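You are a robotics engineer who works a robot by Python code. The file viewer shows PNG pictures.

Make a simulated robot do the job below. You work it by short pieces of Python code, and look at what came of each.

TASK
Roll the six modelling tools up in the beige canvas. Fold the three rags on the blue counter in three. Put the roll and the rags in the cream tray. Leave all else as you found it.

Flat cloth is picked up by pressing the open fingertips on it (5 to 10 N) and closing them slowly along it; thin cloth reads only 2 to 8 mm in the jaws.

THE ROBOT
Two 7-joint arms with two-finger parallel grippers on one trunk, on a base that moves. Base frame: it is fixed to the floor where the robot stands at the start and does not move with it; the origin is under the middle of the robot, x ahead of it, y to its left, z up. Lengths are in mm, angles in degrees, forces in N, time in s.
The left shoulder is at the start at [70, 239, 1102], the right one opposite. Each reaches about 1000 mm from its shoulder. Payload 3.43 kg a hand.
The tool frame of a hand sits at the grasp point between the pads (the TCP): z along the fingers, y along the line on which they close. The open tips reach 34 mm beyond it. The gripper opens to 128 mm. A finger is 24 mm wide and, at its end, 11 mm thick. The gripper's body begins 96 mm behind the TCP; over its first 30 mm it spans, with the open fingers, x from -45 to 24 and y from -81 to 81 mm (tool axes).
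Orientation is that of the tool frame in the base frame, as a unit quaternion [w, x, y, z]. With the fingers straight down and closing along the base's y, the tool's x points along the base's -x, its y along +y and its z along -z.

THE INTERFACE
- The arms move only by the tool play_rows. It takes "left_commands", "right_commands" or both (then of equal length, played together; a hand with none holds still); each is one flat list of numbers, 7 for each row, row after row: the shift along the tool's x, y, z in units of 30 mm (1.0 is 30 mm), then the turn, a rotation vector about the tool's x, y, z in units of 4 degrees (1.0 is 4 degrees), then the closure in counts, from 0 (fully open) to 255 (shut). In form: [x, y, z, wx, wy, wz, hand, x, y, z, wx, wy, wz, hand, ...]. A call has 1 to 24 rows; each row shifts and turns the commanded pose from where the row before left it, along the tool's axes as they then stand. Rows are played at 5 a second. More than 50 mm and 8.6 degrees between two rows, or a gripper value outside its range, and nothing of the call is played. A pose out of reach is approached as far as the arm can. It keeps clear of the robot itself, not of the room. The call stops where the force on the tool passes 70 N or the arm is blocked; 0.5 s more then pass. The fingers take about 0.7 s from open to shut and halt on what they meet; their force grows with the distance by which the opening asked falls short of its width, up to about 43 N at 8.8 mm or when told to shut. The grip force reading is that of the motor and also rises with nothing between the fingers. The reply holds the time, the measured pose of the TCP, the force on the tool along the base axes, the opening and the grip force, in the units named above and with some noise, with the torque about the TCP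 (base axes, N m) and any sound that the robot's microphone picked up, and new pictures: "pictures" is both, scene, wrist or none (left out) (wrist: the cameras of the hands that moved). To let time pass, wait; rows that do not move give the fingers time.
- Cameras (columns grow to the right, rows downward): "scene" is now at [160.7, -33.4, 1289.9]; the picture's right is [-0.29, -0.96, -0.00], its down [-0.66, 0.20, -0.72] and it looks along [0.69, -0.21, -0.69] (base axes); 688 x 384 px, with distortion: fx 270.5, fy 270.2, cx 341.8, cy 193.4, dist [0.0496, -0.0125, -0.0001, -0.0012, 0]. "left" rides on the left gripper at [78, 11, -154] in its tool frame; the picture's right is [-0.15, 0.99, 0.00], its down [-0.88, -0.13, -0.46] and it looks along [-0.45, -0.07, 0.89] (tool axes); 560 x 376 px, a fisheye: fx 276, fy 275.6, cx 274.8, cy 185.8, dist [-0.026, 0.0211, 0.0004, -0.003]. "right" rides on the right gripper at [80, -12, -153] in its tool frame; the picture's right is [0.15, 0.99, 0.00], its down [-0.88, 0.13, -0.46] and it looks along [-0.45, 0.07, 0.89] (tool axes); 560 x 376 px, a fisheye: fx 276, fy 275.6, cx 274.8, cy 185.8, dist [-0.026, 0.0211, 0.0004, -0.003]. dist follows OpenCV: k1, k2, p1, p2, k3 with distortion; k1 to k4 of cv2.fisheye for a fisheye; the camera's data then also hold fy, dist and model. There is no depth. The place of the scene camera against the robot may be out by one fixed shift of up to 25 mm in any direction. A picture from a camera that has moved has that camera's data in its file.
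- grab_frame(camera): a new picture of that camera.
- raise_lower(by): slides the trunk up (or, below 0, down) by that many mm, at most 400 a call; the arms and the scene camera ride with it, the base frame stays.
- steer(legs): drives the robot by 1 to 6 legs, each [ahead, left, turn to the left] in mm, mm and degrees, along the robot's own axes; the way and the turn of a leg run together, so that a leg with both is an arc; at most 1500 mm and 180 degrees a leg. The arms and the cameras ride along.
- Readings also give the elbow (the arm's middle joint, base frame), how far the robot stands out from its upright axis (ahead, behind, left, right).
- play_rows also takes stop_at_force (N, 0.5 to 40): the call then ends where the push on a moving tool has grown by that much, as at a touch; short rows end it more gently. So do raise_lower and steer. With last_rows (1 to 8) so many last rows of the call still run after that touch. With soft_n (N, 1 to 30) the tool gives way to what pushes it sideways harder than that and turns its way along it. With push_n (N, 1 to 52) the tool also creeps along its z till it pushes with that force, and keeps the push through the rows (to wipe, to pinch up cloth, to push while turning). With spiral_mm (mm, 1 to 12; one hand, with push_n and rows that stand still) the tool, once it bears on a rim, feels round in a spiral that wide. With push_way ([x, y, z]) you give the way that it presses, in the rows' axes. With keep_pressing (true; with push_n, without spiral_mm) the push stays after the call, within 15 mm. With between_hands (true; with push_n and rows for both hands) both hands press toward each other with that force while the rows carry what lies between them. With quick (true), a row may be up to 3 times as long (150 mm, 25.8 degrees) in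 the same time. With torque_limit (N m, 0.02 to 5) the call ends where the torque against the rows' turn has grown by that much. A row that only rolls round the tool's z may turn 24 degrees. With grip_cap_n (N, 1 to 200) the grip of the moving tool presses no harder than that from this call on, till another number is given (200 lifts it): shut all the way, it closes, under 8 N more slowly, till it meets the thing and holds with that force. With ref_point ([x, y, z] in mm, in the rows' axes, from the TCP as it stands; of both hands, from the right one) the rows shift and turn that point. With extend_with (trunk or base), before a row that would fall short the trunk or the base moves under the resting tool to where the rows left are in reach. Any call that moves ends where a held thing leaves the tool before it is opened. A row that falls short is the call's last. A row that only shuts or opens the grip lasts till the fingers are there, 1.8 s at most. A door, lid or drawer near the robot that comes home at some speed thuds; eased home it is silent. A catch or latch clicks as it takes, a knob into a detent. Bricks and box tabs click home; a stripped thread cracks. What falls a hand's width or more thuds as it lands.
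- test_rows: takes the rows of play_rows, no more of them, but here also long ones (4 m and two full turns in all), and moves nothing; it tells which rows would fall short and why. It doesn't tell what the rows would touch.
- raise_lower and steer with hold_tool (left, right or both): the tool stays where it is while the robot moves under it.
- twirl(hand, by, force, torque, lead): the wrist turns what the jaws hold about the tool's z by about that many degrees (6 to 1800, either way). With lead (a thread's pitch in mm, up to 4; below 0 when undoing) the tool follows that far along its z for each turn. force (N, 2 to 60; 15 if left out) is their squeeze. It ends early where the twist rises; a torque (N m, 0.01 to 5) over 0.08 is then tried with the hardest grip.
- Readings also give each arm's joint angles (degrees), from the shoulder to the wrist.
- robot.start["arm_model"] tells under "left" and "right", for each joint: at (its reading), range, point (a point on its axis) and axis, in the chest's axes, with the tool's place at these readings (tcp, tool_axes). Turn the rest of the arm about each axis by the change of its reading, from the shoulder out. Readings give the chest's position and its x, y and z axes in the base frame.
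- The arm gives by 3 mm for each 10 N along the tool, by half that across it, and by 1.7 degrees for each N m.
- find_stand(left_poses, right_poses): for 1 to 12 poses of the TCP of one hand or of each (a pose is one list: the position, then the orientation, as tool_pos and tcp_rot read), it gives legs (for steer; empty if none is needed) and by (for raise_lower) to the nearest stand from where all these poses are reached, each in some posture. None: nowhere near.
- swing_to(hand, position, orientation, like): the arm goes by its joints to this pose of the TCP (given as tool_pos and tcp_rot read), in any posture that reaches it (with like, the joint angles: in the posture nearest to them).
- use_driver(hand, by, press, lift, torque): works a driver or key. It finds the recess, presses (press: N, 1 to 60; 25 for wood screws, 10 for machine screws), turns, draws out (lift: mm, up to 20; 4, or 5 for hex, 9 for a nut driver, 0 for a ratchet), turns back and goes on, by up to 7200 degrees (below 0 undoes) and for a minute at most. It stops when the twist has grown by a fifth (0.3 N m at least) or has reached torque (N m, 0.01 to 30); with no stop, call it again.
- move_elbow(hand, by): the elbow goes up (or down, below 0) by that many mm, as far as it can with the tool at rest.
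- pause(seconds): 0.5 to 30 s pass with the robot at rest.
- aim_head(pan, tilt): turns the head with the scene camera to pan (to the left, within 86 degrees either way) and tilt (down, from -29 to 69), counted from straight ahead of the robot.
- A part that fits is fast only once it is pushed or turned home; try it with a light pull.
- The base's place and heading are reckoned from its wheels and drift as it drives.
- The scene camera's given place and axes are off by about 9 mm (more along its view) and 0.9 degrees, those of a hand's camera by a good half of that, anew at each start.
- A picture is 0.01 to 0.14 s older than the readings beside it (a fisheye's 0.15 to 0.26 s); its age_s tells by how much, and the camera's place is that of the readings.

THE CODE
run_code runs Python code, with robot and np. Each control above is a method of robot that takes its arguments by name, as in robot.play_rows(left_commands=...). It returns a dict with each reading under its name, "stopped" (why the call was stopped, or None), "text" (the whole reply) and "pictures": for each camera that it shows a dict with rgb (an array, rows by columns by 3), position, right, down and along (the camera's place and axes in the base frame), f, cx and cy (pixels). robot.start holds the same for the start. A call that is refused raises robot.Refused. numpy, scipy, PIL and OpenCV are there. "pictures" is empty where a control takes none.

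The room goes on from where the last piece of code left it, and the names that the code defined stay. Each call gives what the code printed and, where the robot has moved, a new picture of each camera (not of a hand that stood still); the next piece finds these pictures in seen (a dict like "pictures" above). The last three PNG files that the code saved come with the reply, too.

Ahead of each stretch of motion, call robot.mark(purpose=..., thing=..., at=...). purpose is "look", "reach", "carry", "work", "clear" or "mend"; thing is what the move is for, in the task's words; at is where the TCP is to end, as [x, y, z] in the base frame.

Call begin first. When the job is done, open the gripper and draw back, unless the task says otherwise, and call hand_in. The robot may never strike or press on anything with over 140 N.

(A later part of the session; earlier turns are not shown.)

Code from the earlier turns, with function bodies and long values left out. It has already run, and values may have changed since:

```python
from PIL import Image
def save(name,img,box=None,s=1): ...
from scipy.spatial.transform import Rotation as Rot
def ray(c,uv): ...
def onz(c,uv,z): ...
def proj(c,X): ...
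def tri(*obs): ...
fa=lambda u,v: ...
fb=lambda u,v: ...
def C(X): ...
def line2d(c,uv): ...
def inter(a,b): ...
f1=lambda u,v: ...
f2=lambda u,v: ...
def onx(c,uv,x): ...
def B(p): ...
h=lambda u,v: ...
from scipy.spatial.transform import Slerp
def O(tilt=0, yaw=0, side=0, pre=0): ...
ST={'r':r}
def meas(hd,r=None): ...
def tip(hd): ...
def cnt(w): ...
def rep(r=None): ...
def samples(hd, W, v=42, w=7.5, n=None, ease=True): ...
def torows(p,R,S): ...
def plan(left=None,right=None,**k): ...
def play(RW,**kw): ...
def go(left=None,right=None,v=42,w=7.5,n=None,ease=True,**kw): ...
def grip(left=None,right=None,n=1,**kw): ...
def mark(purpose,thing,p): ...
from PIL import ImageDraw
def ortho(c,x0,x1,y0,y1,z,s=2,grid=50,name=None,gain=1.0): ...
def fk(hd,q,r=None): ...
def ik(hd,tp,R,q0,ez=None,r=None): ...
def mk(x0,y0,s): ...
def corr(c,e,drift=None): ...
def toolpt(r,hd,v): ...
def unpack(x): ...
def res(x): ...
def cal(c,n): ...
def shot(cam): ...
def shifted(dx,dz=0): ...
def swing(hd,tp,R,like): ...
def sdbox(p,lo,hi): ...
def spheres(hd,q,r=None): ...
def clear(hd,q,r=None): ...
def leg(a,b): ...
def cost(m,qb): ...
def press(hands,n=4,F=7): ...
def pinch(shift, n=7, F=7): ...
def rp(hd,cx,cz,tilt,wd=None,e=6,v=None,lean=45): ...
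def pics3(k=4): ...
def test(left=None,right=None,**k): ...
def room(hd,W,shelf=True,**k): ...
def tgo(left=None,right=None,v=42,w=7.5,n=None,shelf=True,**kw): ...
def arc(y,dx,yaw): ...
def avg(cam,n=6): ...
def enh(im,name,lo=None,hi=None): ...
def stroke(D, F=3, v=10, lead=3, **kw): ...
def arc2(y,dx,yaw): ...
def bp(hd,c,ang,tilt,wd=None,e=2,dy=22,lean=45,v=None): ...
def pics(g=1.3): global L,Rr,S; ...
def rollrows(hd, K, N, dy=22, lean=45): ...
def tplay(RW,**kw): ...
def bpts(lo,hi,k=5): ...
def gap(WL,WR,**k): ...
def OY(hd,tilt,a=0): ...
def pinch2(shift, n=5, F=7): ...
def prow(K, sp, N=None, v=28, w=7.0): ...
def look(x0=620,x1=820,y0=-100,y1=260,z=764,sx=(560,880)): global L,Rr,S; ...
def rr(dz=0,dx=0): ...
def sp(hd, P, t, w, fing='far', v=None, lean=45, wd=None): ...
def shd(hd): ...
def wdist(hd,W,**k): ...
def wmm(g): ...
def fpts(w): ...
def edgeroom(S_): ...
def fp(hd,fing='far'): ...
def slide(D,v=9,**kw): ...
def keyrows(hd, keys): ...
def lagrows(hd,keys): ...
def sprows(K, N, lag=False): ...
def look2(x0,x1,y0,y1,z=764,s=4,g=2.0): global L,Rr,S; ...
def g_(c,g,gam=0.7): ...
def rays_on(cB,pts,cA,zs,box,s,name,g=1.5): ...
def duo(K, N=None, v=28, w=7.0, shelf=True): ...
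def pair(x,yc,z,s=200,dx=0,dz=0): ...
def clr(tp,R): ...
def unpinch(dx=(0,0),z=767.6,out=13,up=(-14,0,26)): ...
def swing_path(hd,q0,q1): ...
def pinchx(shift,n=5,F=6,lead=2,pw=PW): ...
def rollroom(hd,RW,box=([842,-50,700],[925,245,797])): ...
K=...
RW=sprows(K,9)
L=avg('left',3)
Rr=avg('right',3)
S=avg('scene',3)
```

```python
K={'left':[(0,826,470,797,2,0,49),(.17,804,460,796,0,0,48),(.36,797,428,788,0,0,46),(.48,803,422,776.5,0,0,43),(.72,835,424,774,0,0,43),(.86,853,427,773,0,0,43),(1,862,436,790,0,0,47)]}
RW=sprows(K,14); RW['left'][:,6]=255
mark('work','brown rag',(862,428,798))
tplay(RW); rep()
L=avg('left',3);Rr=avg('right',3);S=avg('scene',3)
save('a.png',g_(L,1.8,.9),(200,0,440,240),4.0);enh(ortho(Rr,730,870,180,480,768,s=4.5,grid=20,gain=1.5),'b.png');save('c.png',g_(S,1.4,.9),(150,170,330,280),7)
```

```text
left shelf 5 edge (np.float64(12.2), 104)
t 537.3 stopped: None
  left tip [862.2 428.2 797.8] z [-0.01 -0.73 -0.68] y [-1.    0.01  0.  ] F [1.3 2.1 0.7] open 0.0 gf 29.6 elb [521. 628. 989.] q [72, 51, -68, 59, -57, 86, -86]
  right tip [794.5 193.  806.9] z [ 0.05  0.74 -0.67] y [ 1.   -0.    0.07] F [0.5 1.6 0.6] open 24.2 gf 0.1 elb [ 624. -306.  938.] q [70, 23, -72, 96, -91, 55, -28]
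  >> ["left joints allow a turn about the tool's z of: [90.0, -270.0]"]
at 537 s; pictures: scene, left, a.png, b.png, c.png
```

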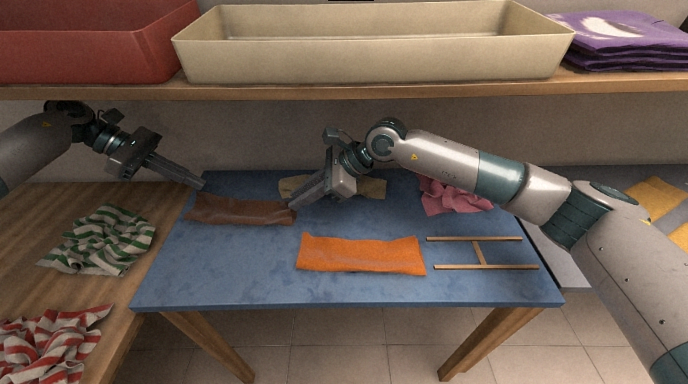

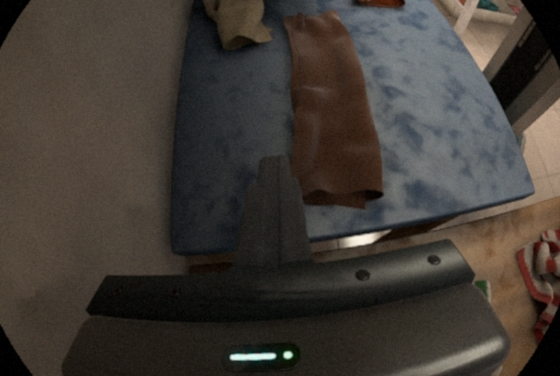

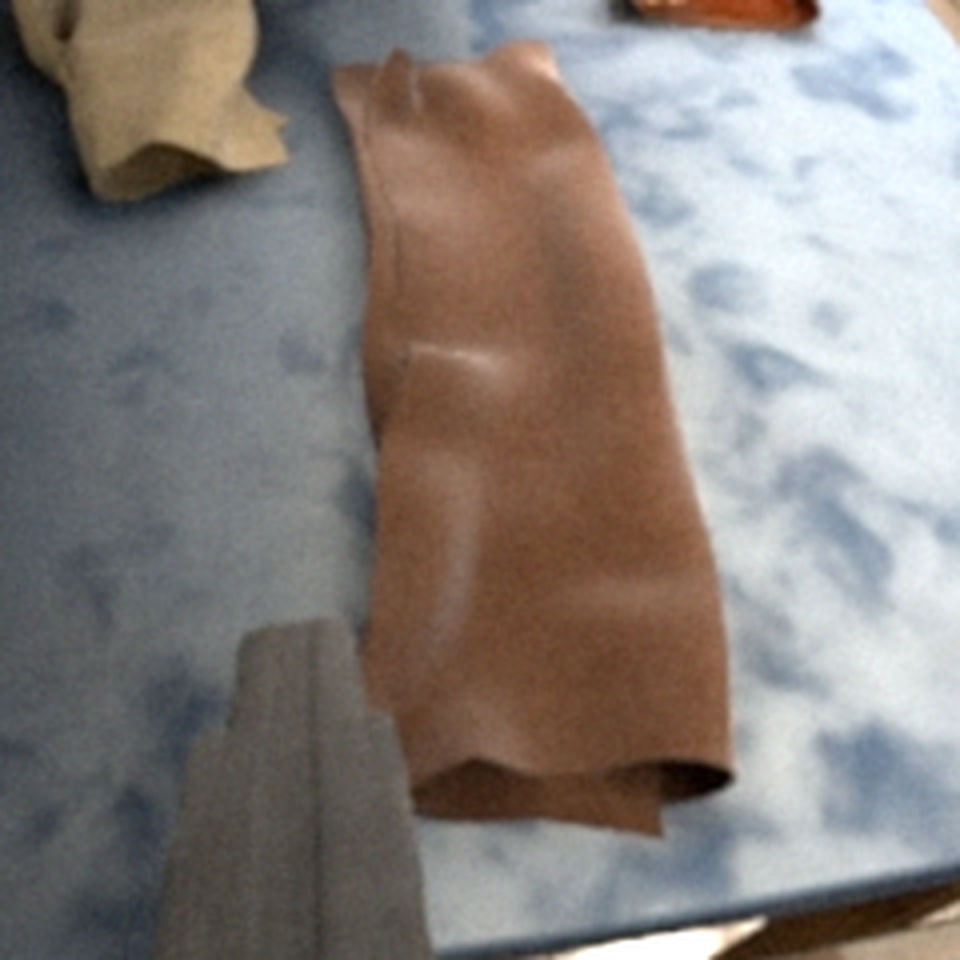

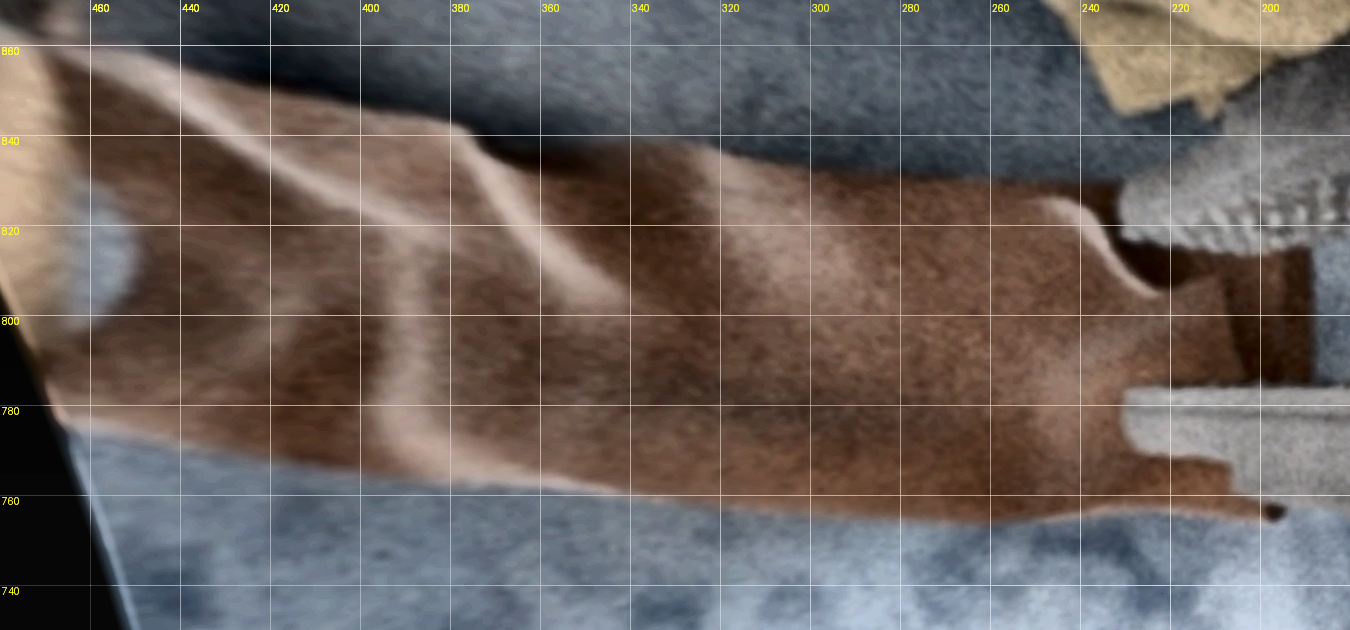

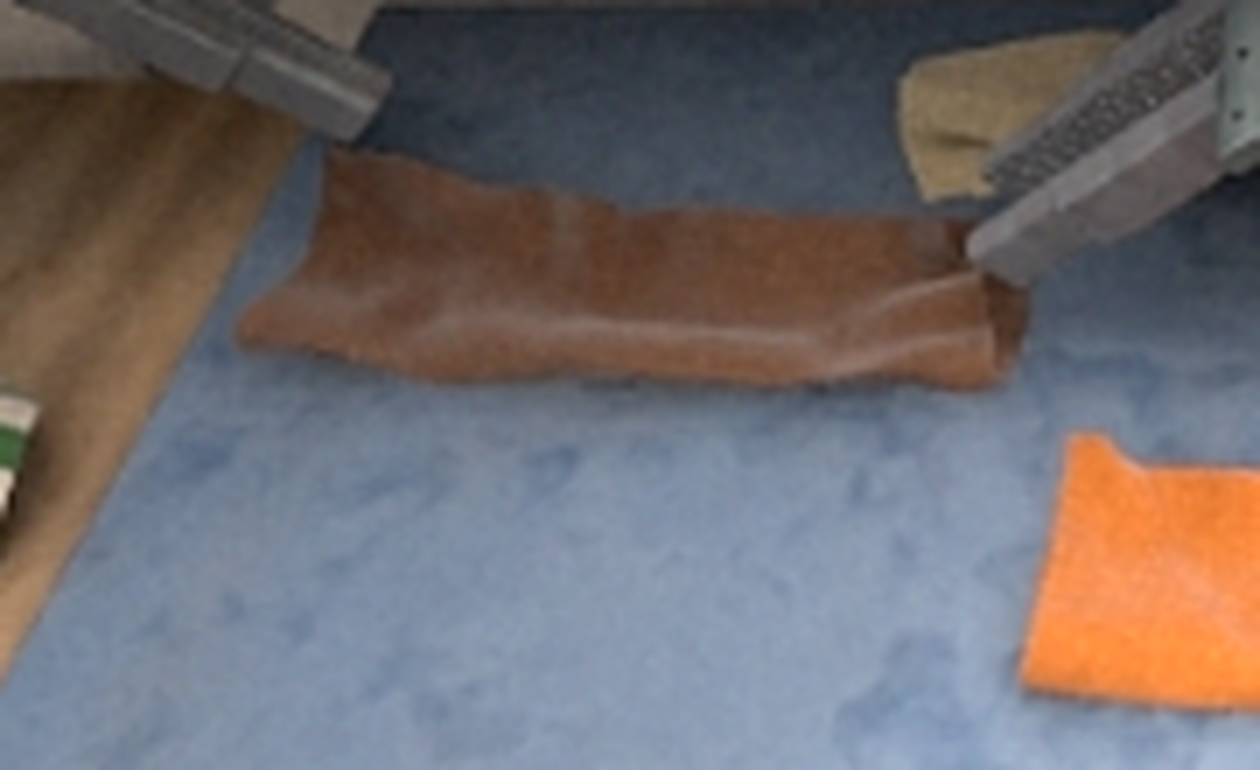

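```python
def mixR(A,B_,s): return Slerp([0,1],Rot.concatenate([A,B_]))(s)
Rl=meas('left')[1]; R_=meas('right')[1]
WL=[((770,425,818),Rl,10),((705,350,835),mixR(Rl,OY('left',33),.3),28),((700,190,850),mixR(Rl,OY('left',33),.75),28),((735,20,850),OY('left',33),28)]
WR=[((730,120,822),mixR(R_,OY('right',33),.1),28),((700,-20,845),mixR(R_,OY('right',33),.4),28),((715,-180,858),mixR(R_,OY('right',33),.8),28),((765,-275,845),OY('right',33),28)]
print(room('left',WL),room('right',WR),gap(WL,WR),wdist('left',WL),wdist('right',WR),test(WL,WR),len(plan(WL,WR)['left']))
```

```text
[-13.  42.  73.] [ -0. 111.  77.] 133 320 328 True 17
at 537 s; pictures: scene
```

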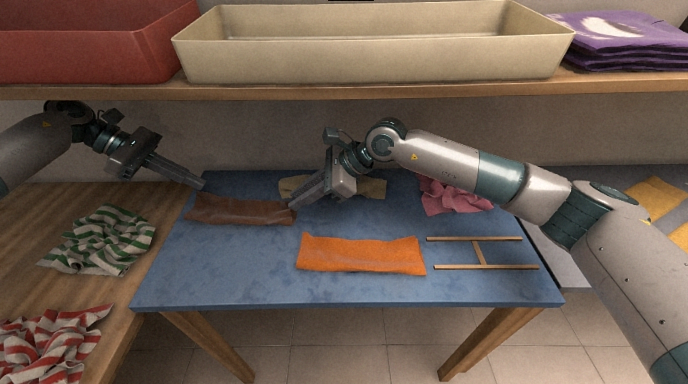

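```python
Rl2=O(4,90,pre=-50); Rr2=O(8,-90,pre=-50)
WL=[((770,425,808),Rl2,10),((712,350,825),mixR(Rl2,OY('left',33),.3),28),((728,190,845),mixR(Rl2,OY('left',33),.75),28),((750,20,845),OY('left',33),28)]
WR=[((740,130,813),mixR(Rr2,OY('right',33),.1),28),((715,-20,835),mixR(Rr2,OY('right',33),.4),28),((740,-180,848),mixR(Rr2,OY('right',33),.8),28),((765,-275,840),OY('right',33),28)]
print(room('left',WL),room('right',WR),gap(WL,WR),wdist('left',WL),wdist('right',WR))
mark('reach','pink rag',(765,-275,840))
tgo(WL,WR); rep()
L=avg('left',3);Rr=avg('right',4);S=avg('scene',3)
enh(ortho(Rr,740,970,-360,-90,768,s=4,grid=20,gain=1.5),'a.png');enh(ortho(L,740,970,-360,-90,768,s=4,grid=20,gain=1.5),'b.png');save('c.png',g_(Rr,1.8,.9),(110,0,450,250),3.4)
```

```text
[ 9. 44. 68.] [  4. 112.  73.] 133 341 344
t 542.2 stopped: None
  left tip [751.7  19.6 845.1] z [ 0.55  0.   -0.84] y [ 0. -1. -0.] F [-0.9  1.4 -0.1] open 28.1 gf 0.1 elb [ 668.  353. 1068.] q [90, 10, -89, 117, -122, 100, 104]
  right tip [ 764.9 -275.3  839.3] z [ 0.55  0.   -0.84] y [-0.   -1.   -0.01] F [0.  1.4 0.7] open 28.1 gf 0.2 elb [ 424. -549. 1009.] q [67, 67, -62, 130, -121, 84, 60]
  >> ["left joints allow a turn about the tool's z of: [300.0, -80.0]", "right joints allow a turn about the tool's z of: [130.0, -240.0]"]
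at 542 s; pictures: scene, right, left, a.png, b.png, c.png
```

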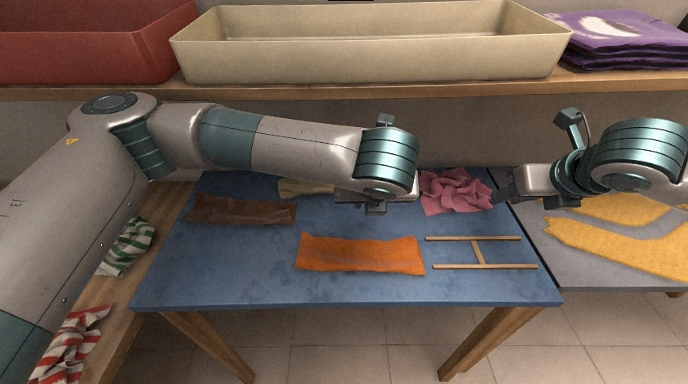

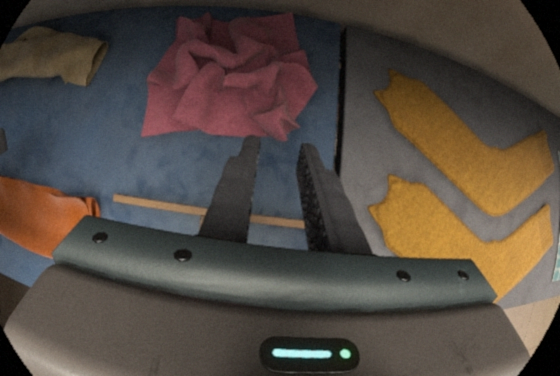

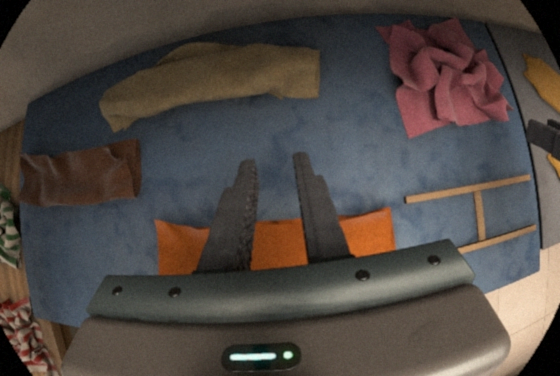

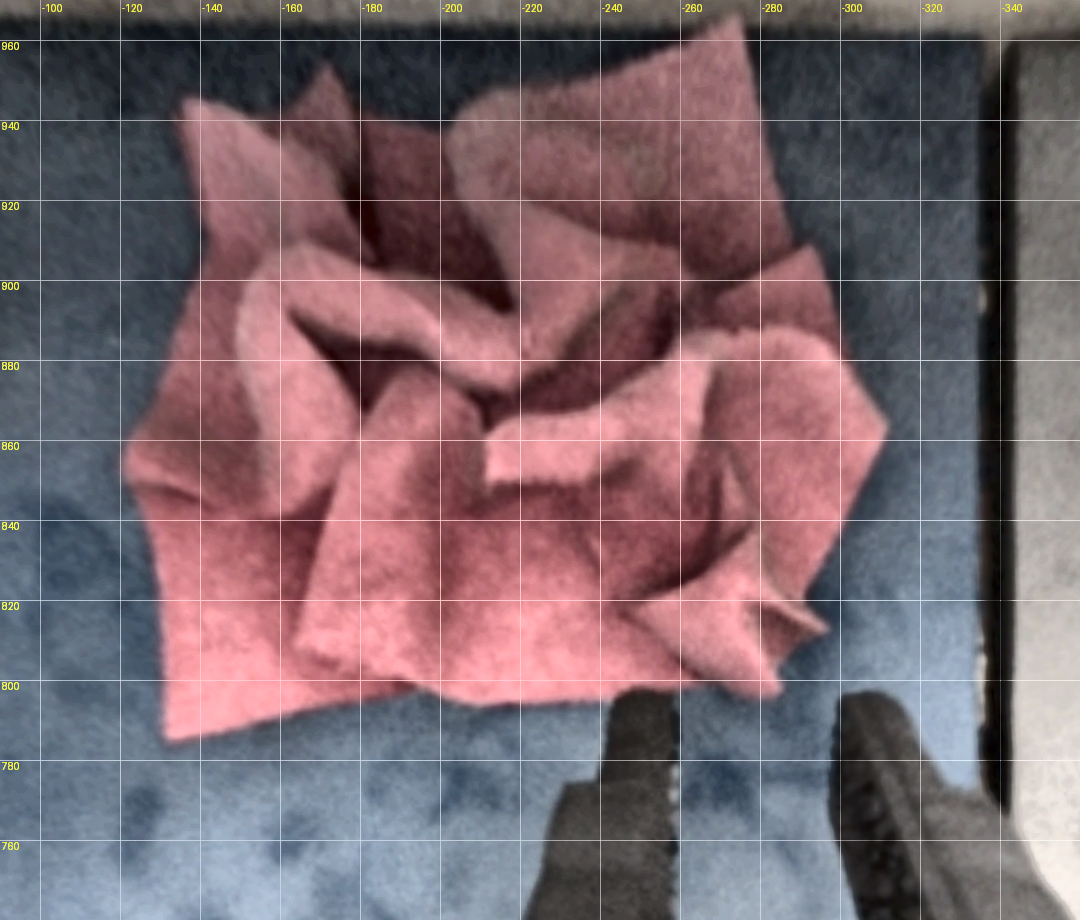

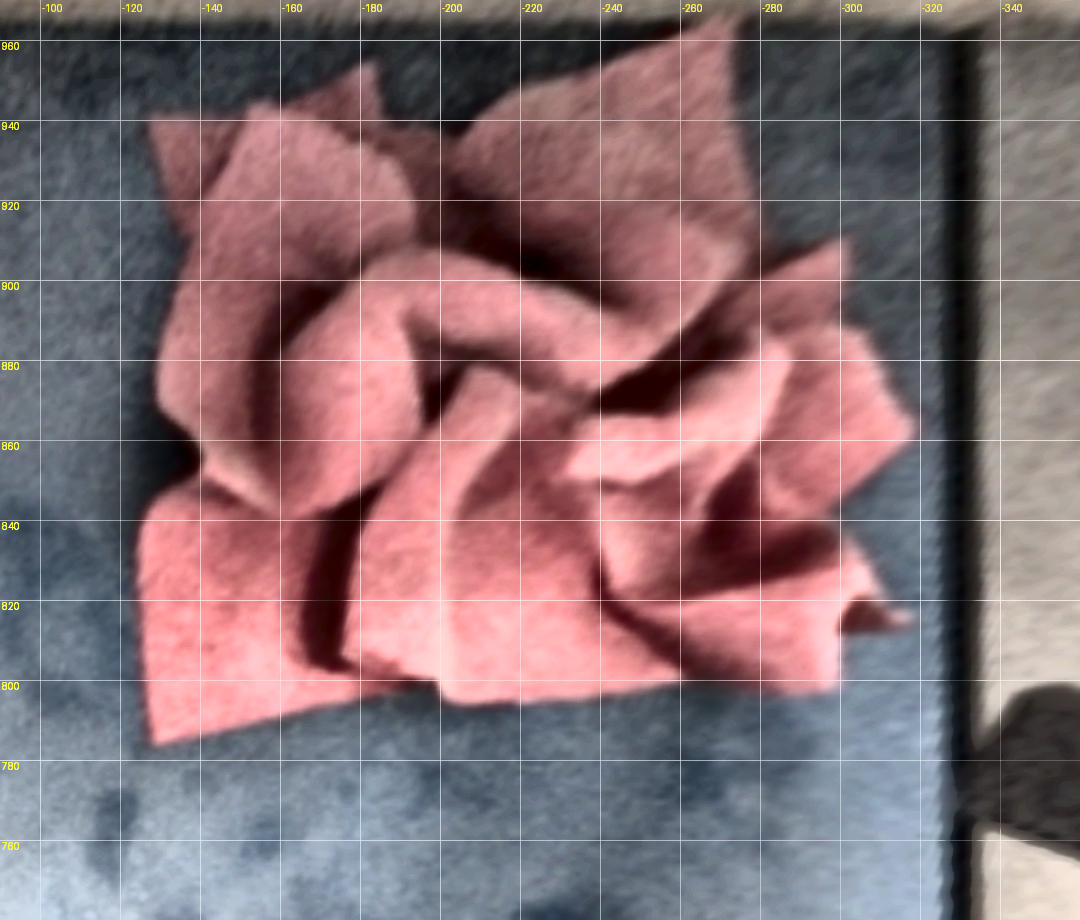

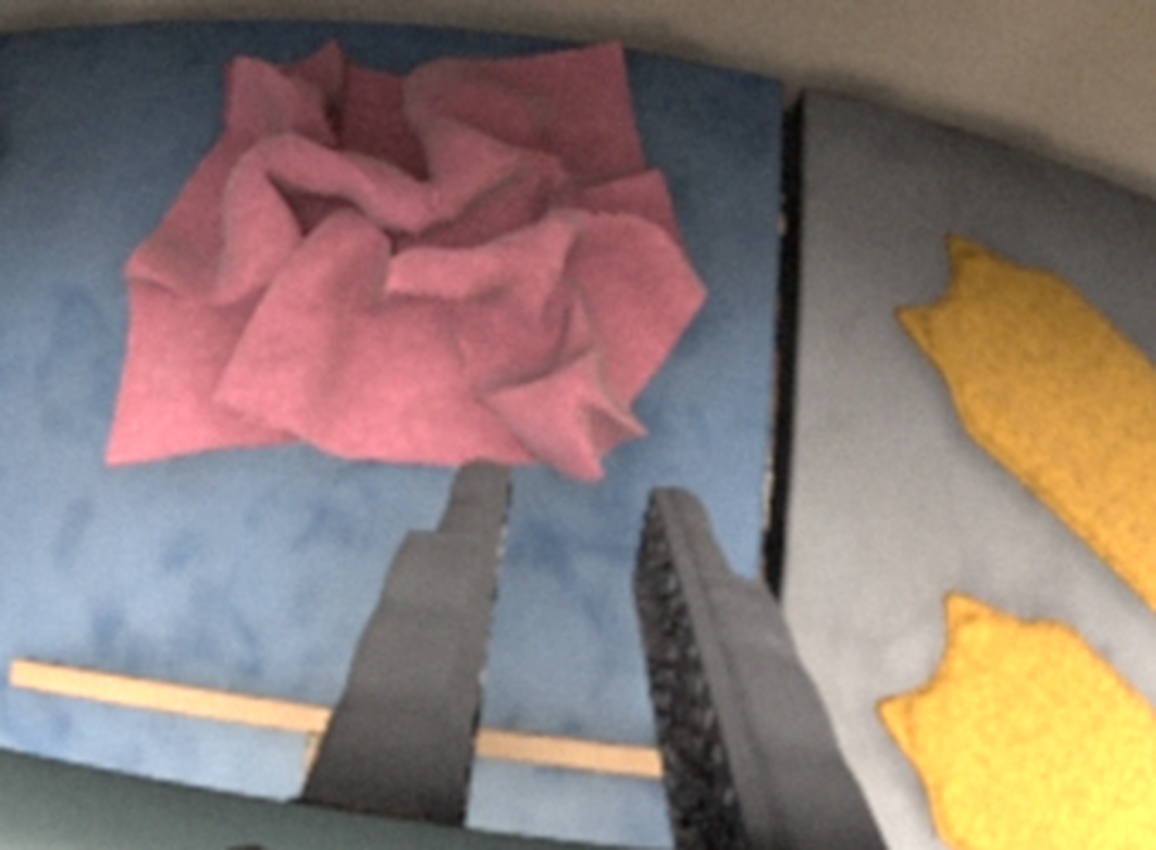

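```python
L=avg('left',8);Rr=avg('right',8);S=avg('scene',8)
save('a.png',g_(Rr,1.9,1.0),(240,85,320,150),14);save('b.png',g_(L,2.1,1.0),(455,75,525,135),15);save('c.png',g_(S,1.5,1.0),(415,160,505,220),13)
```

```text
at 542 s; pictures: a.png, b.png, c.png
```

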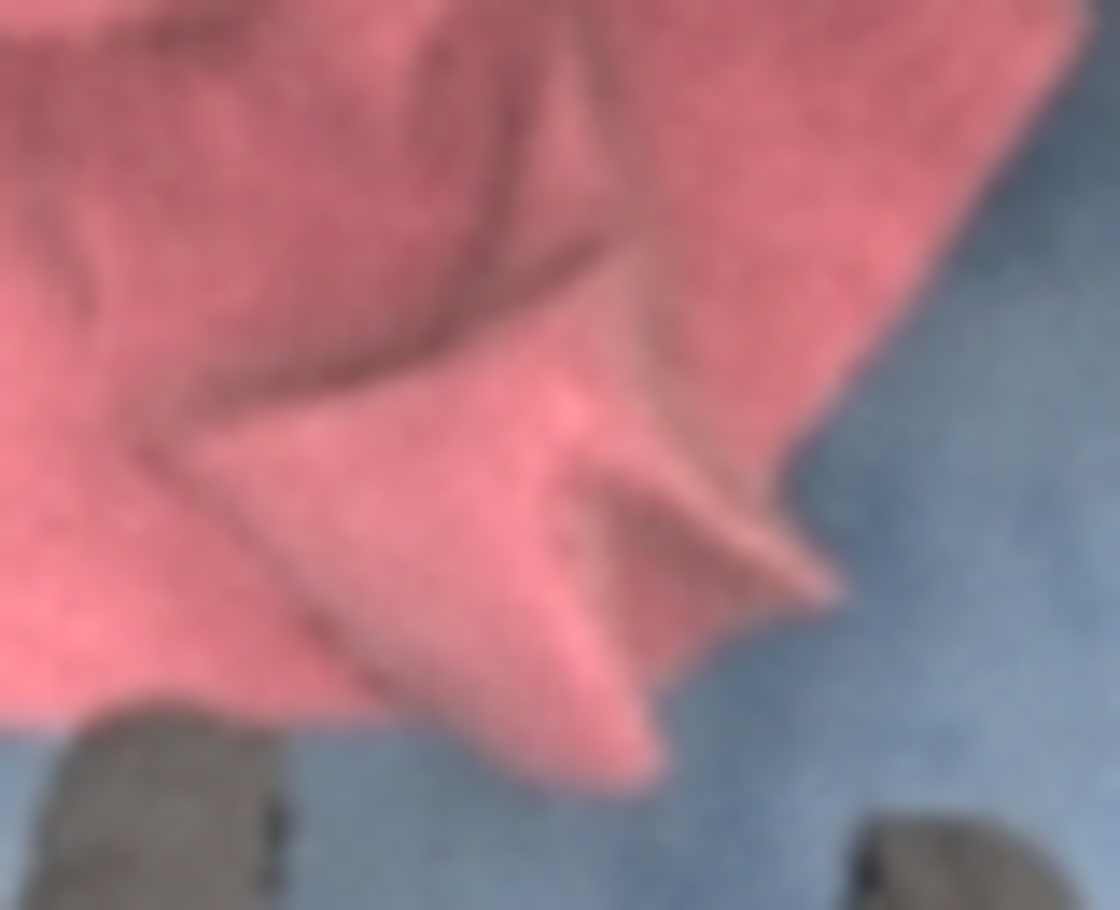

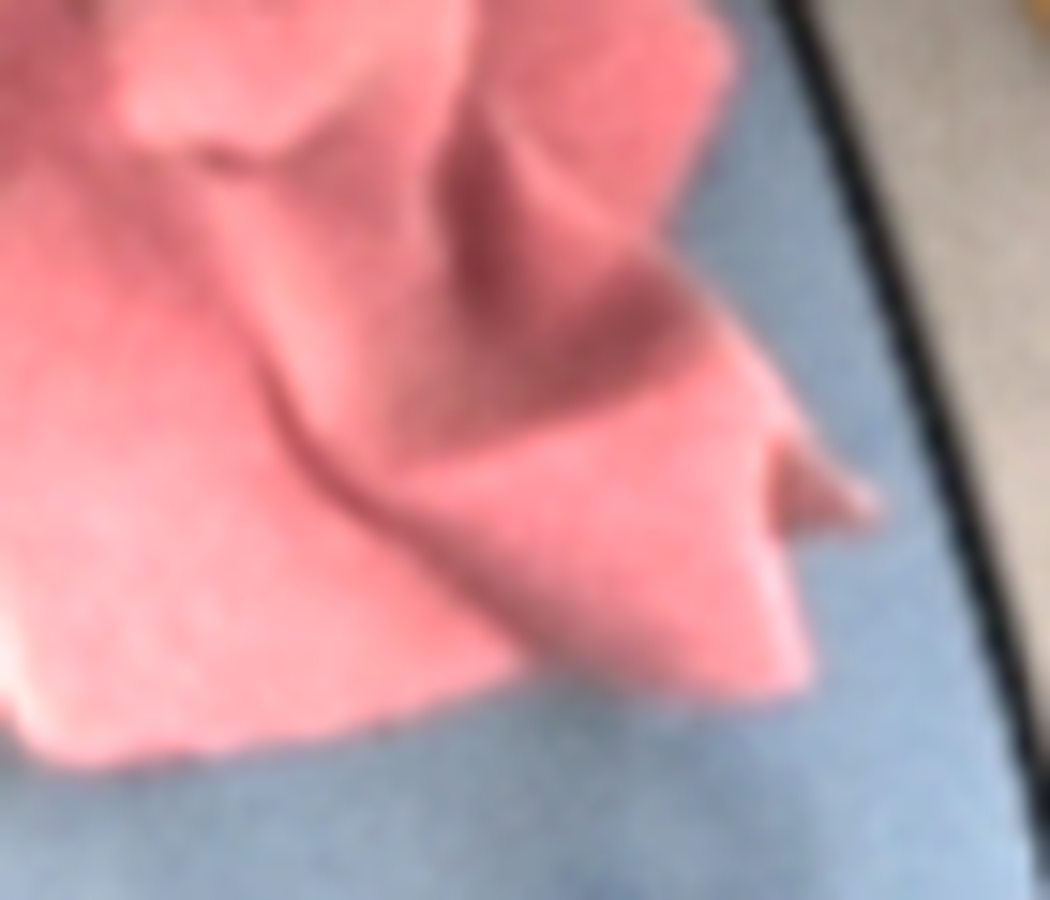

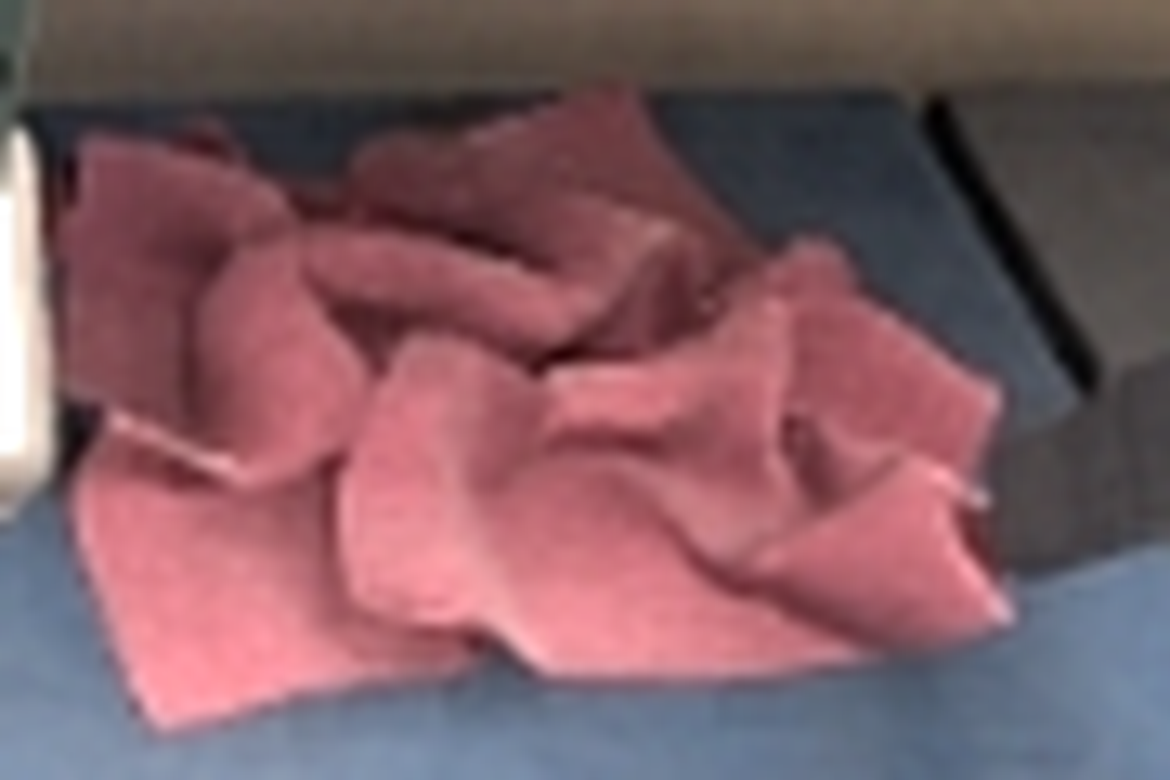

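```python
def zr(u,v): return (240+u/14-.5,85+v/14-.5)
def zl(u,v): return (455+u/15-.5,75+v/15-.5)
def zs(u,v): return (415+u/13-.5,160+v/13-.5)
for nm,a,b,c in [('A',(650,780),(800,685),(1005,615)),('B',(840,592),(878,510),(985,500)),('C',(575,450),(770,430),(940,500)),('D',(630,245),(690,300),(910,455)),('P',(170,440),(390,480),(745,570))]:
    X,e=tri((Rr,zr(*a)),(L,zl(*b))); X3,e3=tri((Rr,zr(*a)),(L,zl(*b)),(S,zs(*c))); print(nm,C(X).round(1),e,C(X3).round(1),e3)
save('a.png',np.array(Image.fromarray(g_(Rr,1.9,1.0)).crop((130,5,330,150)).resize((1300,942),Image.BICUBIC)))
enh(Image.open('a.png'),'a.png')
enh(Image.fromarray(g_(Rr,1.9,1.0)).crop((240,85,320,150)).resize((1120,910),Image.BICUBIC),'b.png')
```

```text
A [ 793.6 -283.5  781.1] [0.4, 0.4] [ 793.  -284.9  781.5] [1.5, 1.6, 2.8]
B [ 807.1 -294.4  787.6] [0.7, 0.7] [ 807.6 -290.4  792. ] [4.3, 1.2, 5.0]
C [ 812.  -275.2  794.4] [0.6, 0.6] [ 811.6 -276.5  793.9] [1.3, 1.4, 2.2]
D [ 828.2 -277.5  788.1] [1.0, 1.0] [ 827.7 -278.7  788.5] [1.8, 1.5, 2.4]
P [ 816.7 -247.3  771.5] [0.0, 0.0] [ 816.  -249.   770.9] [1.9, 1.4, 3.1]
at 542 s; pictures: a.png, b.png
```

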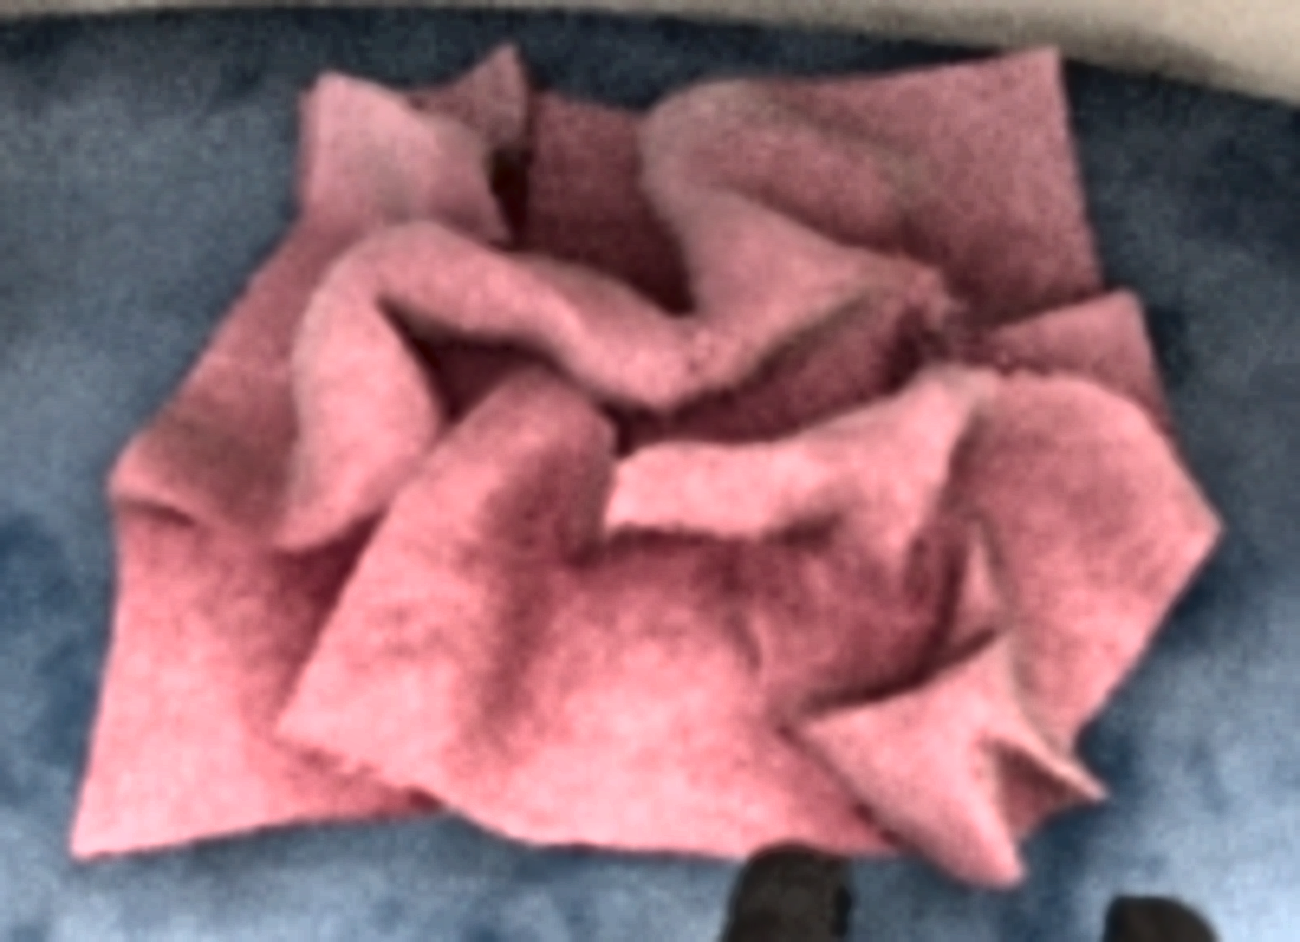

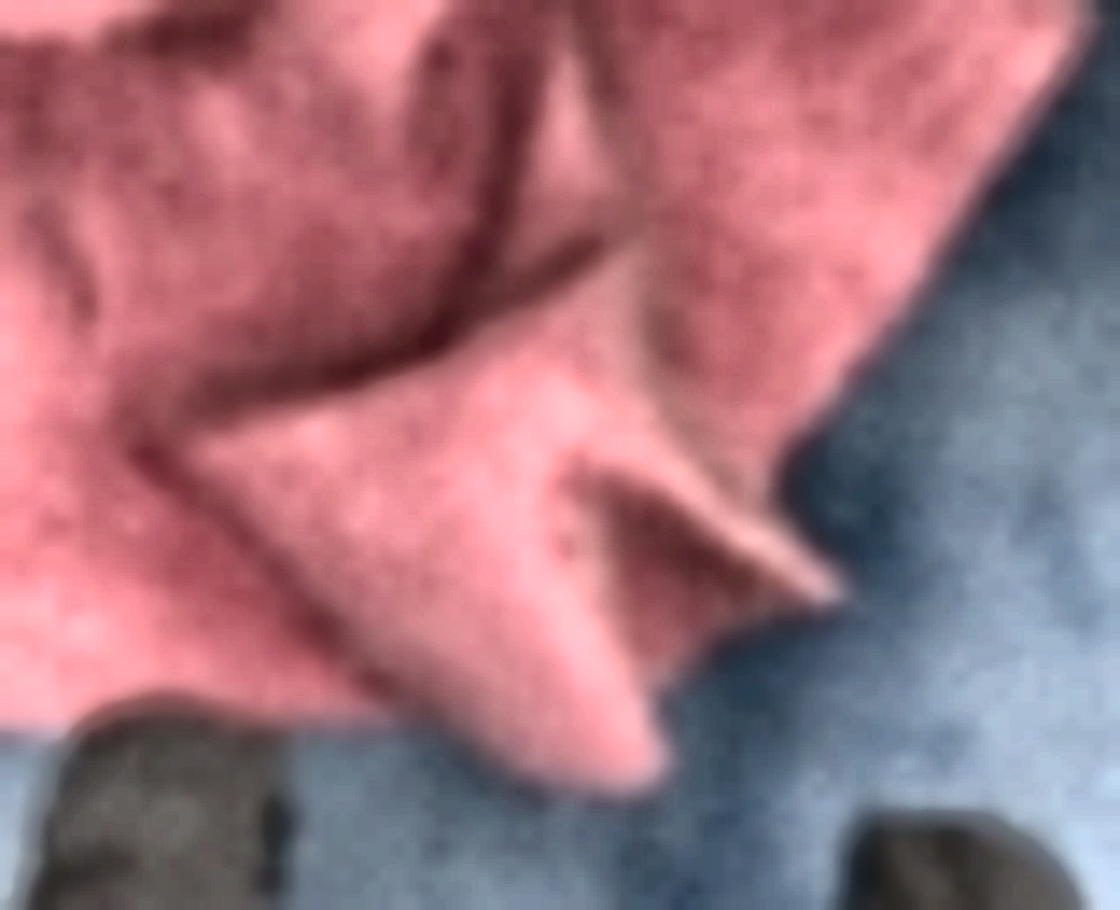

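```python
Rp=OY('left',28,12)
WL=[((790,-110,812),mixR(meas('left')[1],Rp,.8),25),((804.4,-144,782),Rp,25,22)]
WR=[((775,-350,835),OY('right',33),28)]
print(room('left',WL),room('right',WR),gap(WL,WR),wdist('left',WL),wdist('right',WR))
mark('reach','pink rag',(804.4,-144,768))
tgo(WL,WR,v=36); rep()
L=avg('left',4);Rr=avg('right',3)
im=ortho(L,750,880,-220,-90,763,s=7,grid=20,gain=1.5); d=ImageDraw.Draw(im)
def foot(hd,d,x1,y1,s,w=None,dz=None):
    p,R=meas(hd); w=w or ST['r'][hd+'_opening']
    for sg in (1,-1):
        P_=np.array([p+R.apply([a,sg*b,34]) for a,b in ((-12,w/2),(12,w/2),(12,w/2+11),(-12,w/2+11),(-12,w/2))])
        d.line([((y1-q[1])*s,(x1-q[0])*s) for q in P_],fill=(0,255,0),width=1)
foot('left',d,880,-90,7); im.save('a.png')
```

```text
[  3. 137. 104.] [ 23. 191. 147.] 18 495 403
t 544.4 stopped: None
  left tip [ 804.2 -144.1  782.3] z [ 0.46  0.1  -0.88] y [ 0.21 -0.98 -0.01] F [-0.7  1.8  0.6] open 25.0 gf 0.0 elb [ 642.  167. 1031.] q [85, -16, -91, 74, -123, 95, 101]
  right tip [ 774.4 -349.1  835. ] z [ 0.54 -0.   -0.84] y [ 0.   -1.    0.01] F [0.5 1.5 0.8] open 28.1 gf 0.1 elb [ 375. -571. 1023.] q [65, 74, -61, 124, -118, 75, 49]
  >> ["left joints allow a turn about the tool's z of: [280.0, -90.0]", "right joints allow a turn about the tool's z of: [150.0, -220.0]"]
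at 544 s; pictures: scene, right, left, a.png
```

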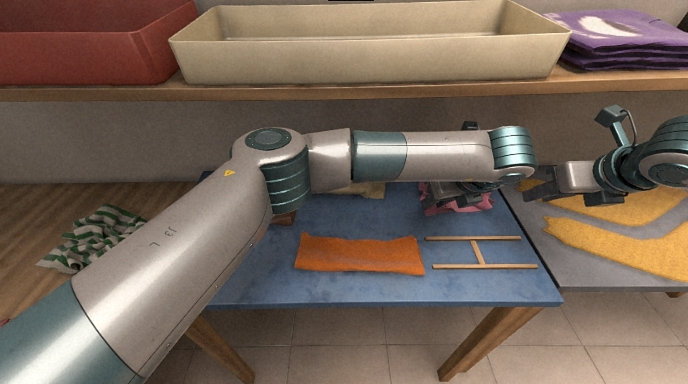

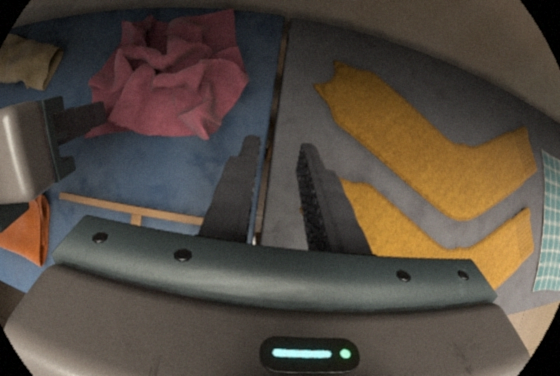

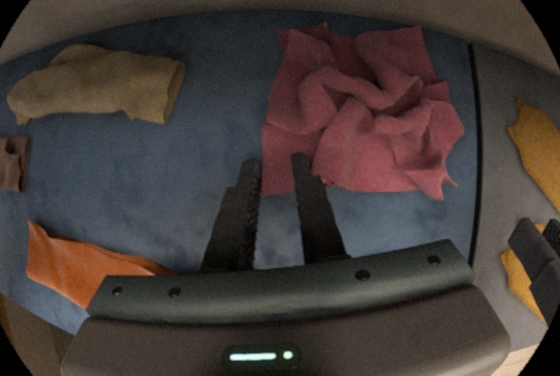

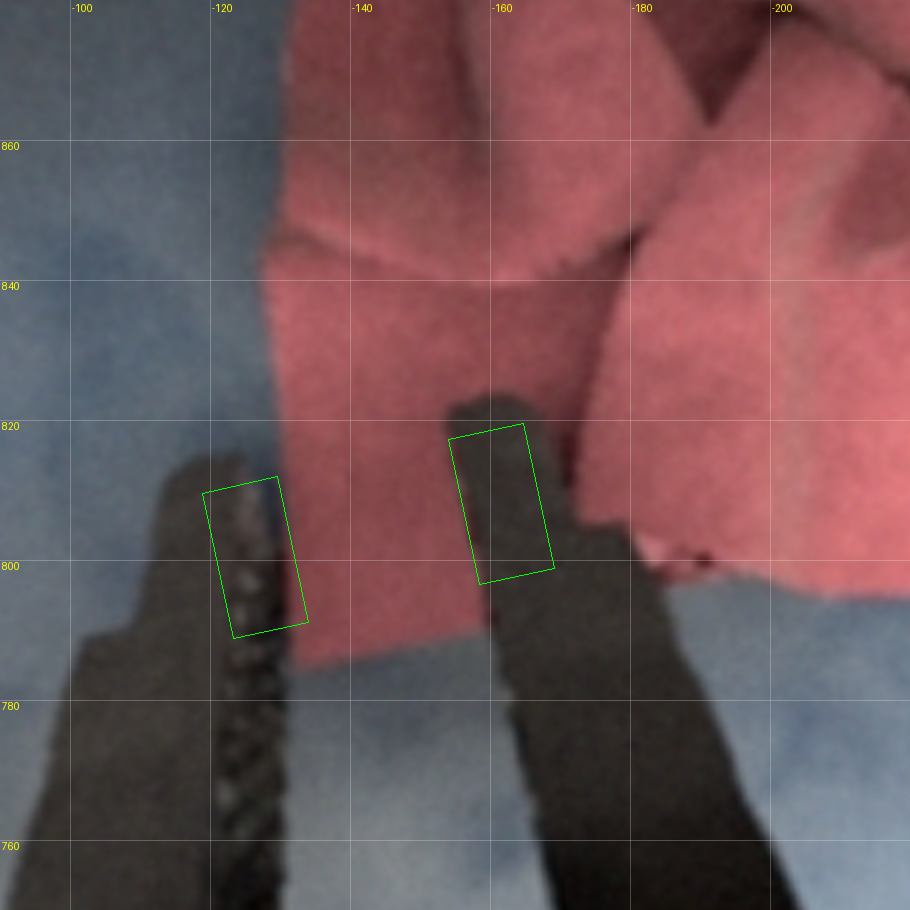

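```python
mark('reach','pink rag',(803.5,-148,768))
tgo([((803.5,-148,767.8),Rp,25)],v=8)
mark('work','pink rag',(803.5,-148,767))
press(['left'],n=3,F=7); rep()
pinch2({'left':(0,0,0)}); rep()
L=avg('left',3);Rr=avg('right',3)
save('a.png',g_(L,1.9,1.0),(200,0,480,220),4);save('b.png',g_(Rr,1.9,1.0),(40,0,280,170),5)
```

```text
t 546.5 stopped: None
  left tip [ 804.5 -148.4  767.2] z [ 0.46  0.1  -0.88] y [ 0.21 -0.98  0.  ] F [-4.   1.5  4.6] open 25.0 gf 0.1 elb [ 640.  164. 1022.] q [83, -16, -92, 73, -124, 94, 101]
  right tip [ 774.3 -349.7  834.7] z [ 0.54 -0.   -0.84] y [ 0. -1.  0.] F [0.5 1.6 0.6] open 28.1 gf 0.0 elb [ 374. -571. 1023.] q [65, 75, -61, 124, -118, 75, 49]
  >> ["left joints allow a turn about the tool's z of: [280.0, -90.0]"]
t 553.0 stopped: None
  left tip [ 805.4 -148.5  767.2] z [ 0.46  0.09 -0.88] y [ 0.21 -0.98  0.  ] F [-2.5  1.8  7.5] open 3.5 gf 34.3 elb [ 640.  164. 1022.] q [83, -16, -92, 73, -124, 93, 101]
  right tip [ 774.4 -349.7  835. ] z [ 0.54 -0.   -0.84] y [ 0. -1.  0.] F [0.3 1.4 0.6] open 28.1 gf 0.1 elb [ 375. -571. 1023.] q [65, 75, -61, 124, -118, 75, 49]
  >> ["left joints allow a turn about the tool's z of: [280.0, -90.0]"]
at 553 s; pictures: scene, left, a.png, b.png
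```

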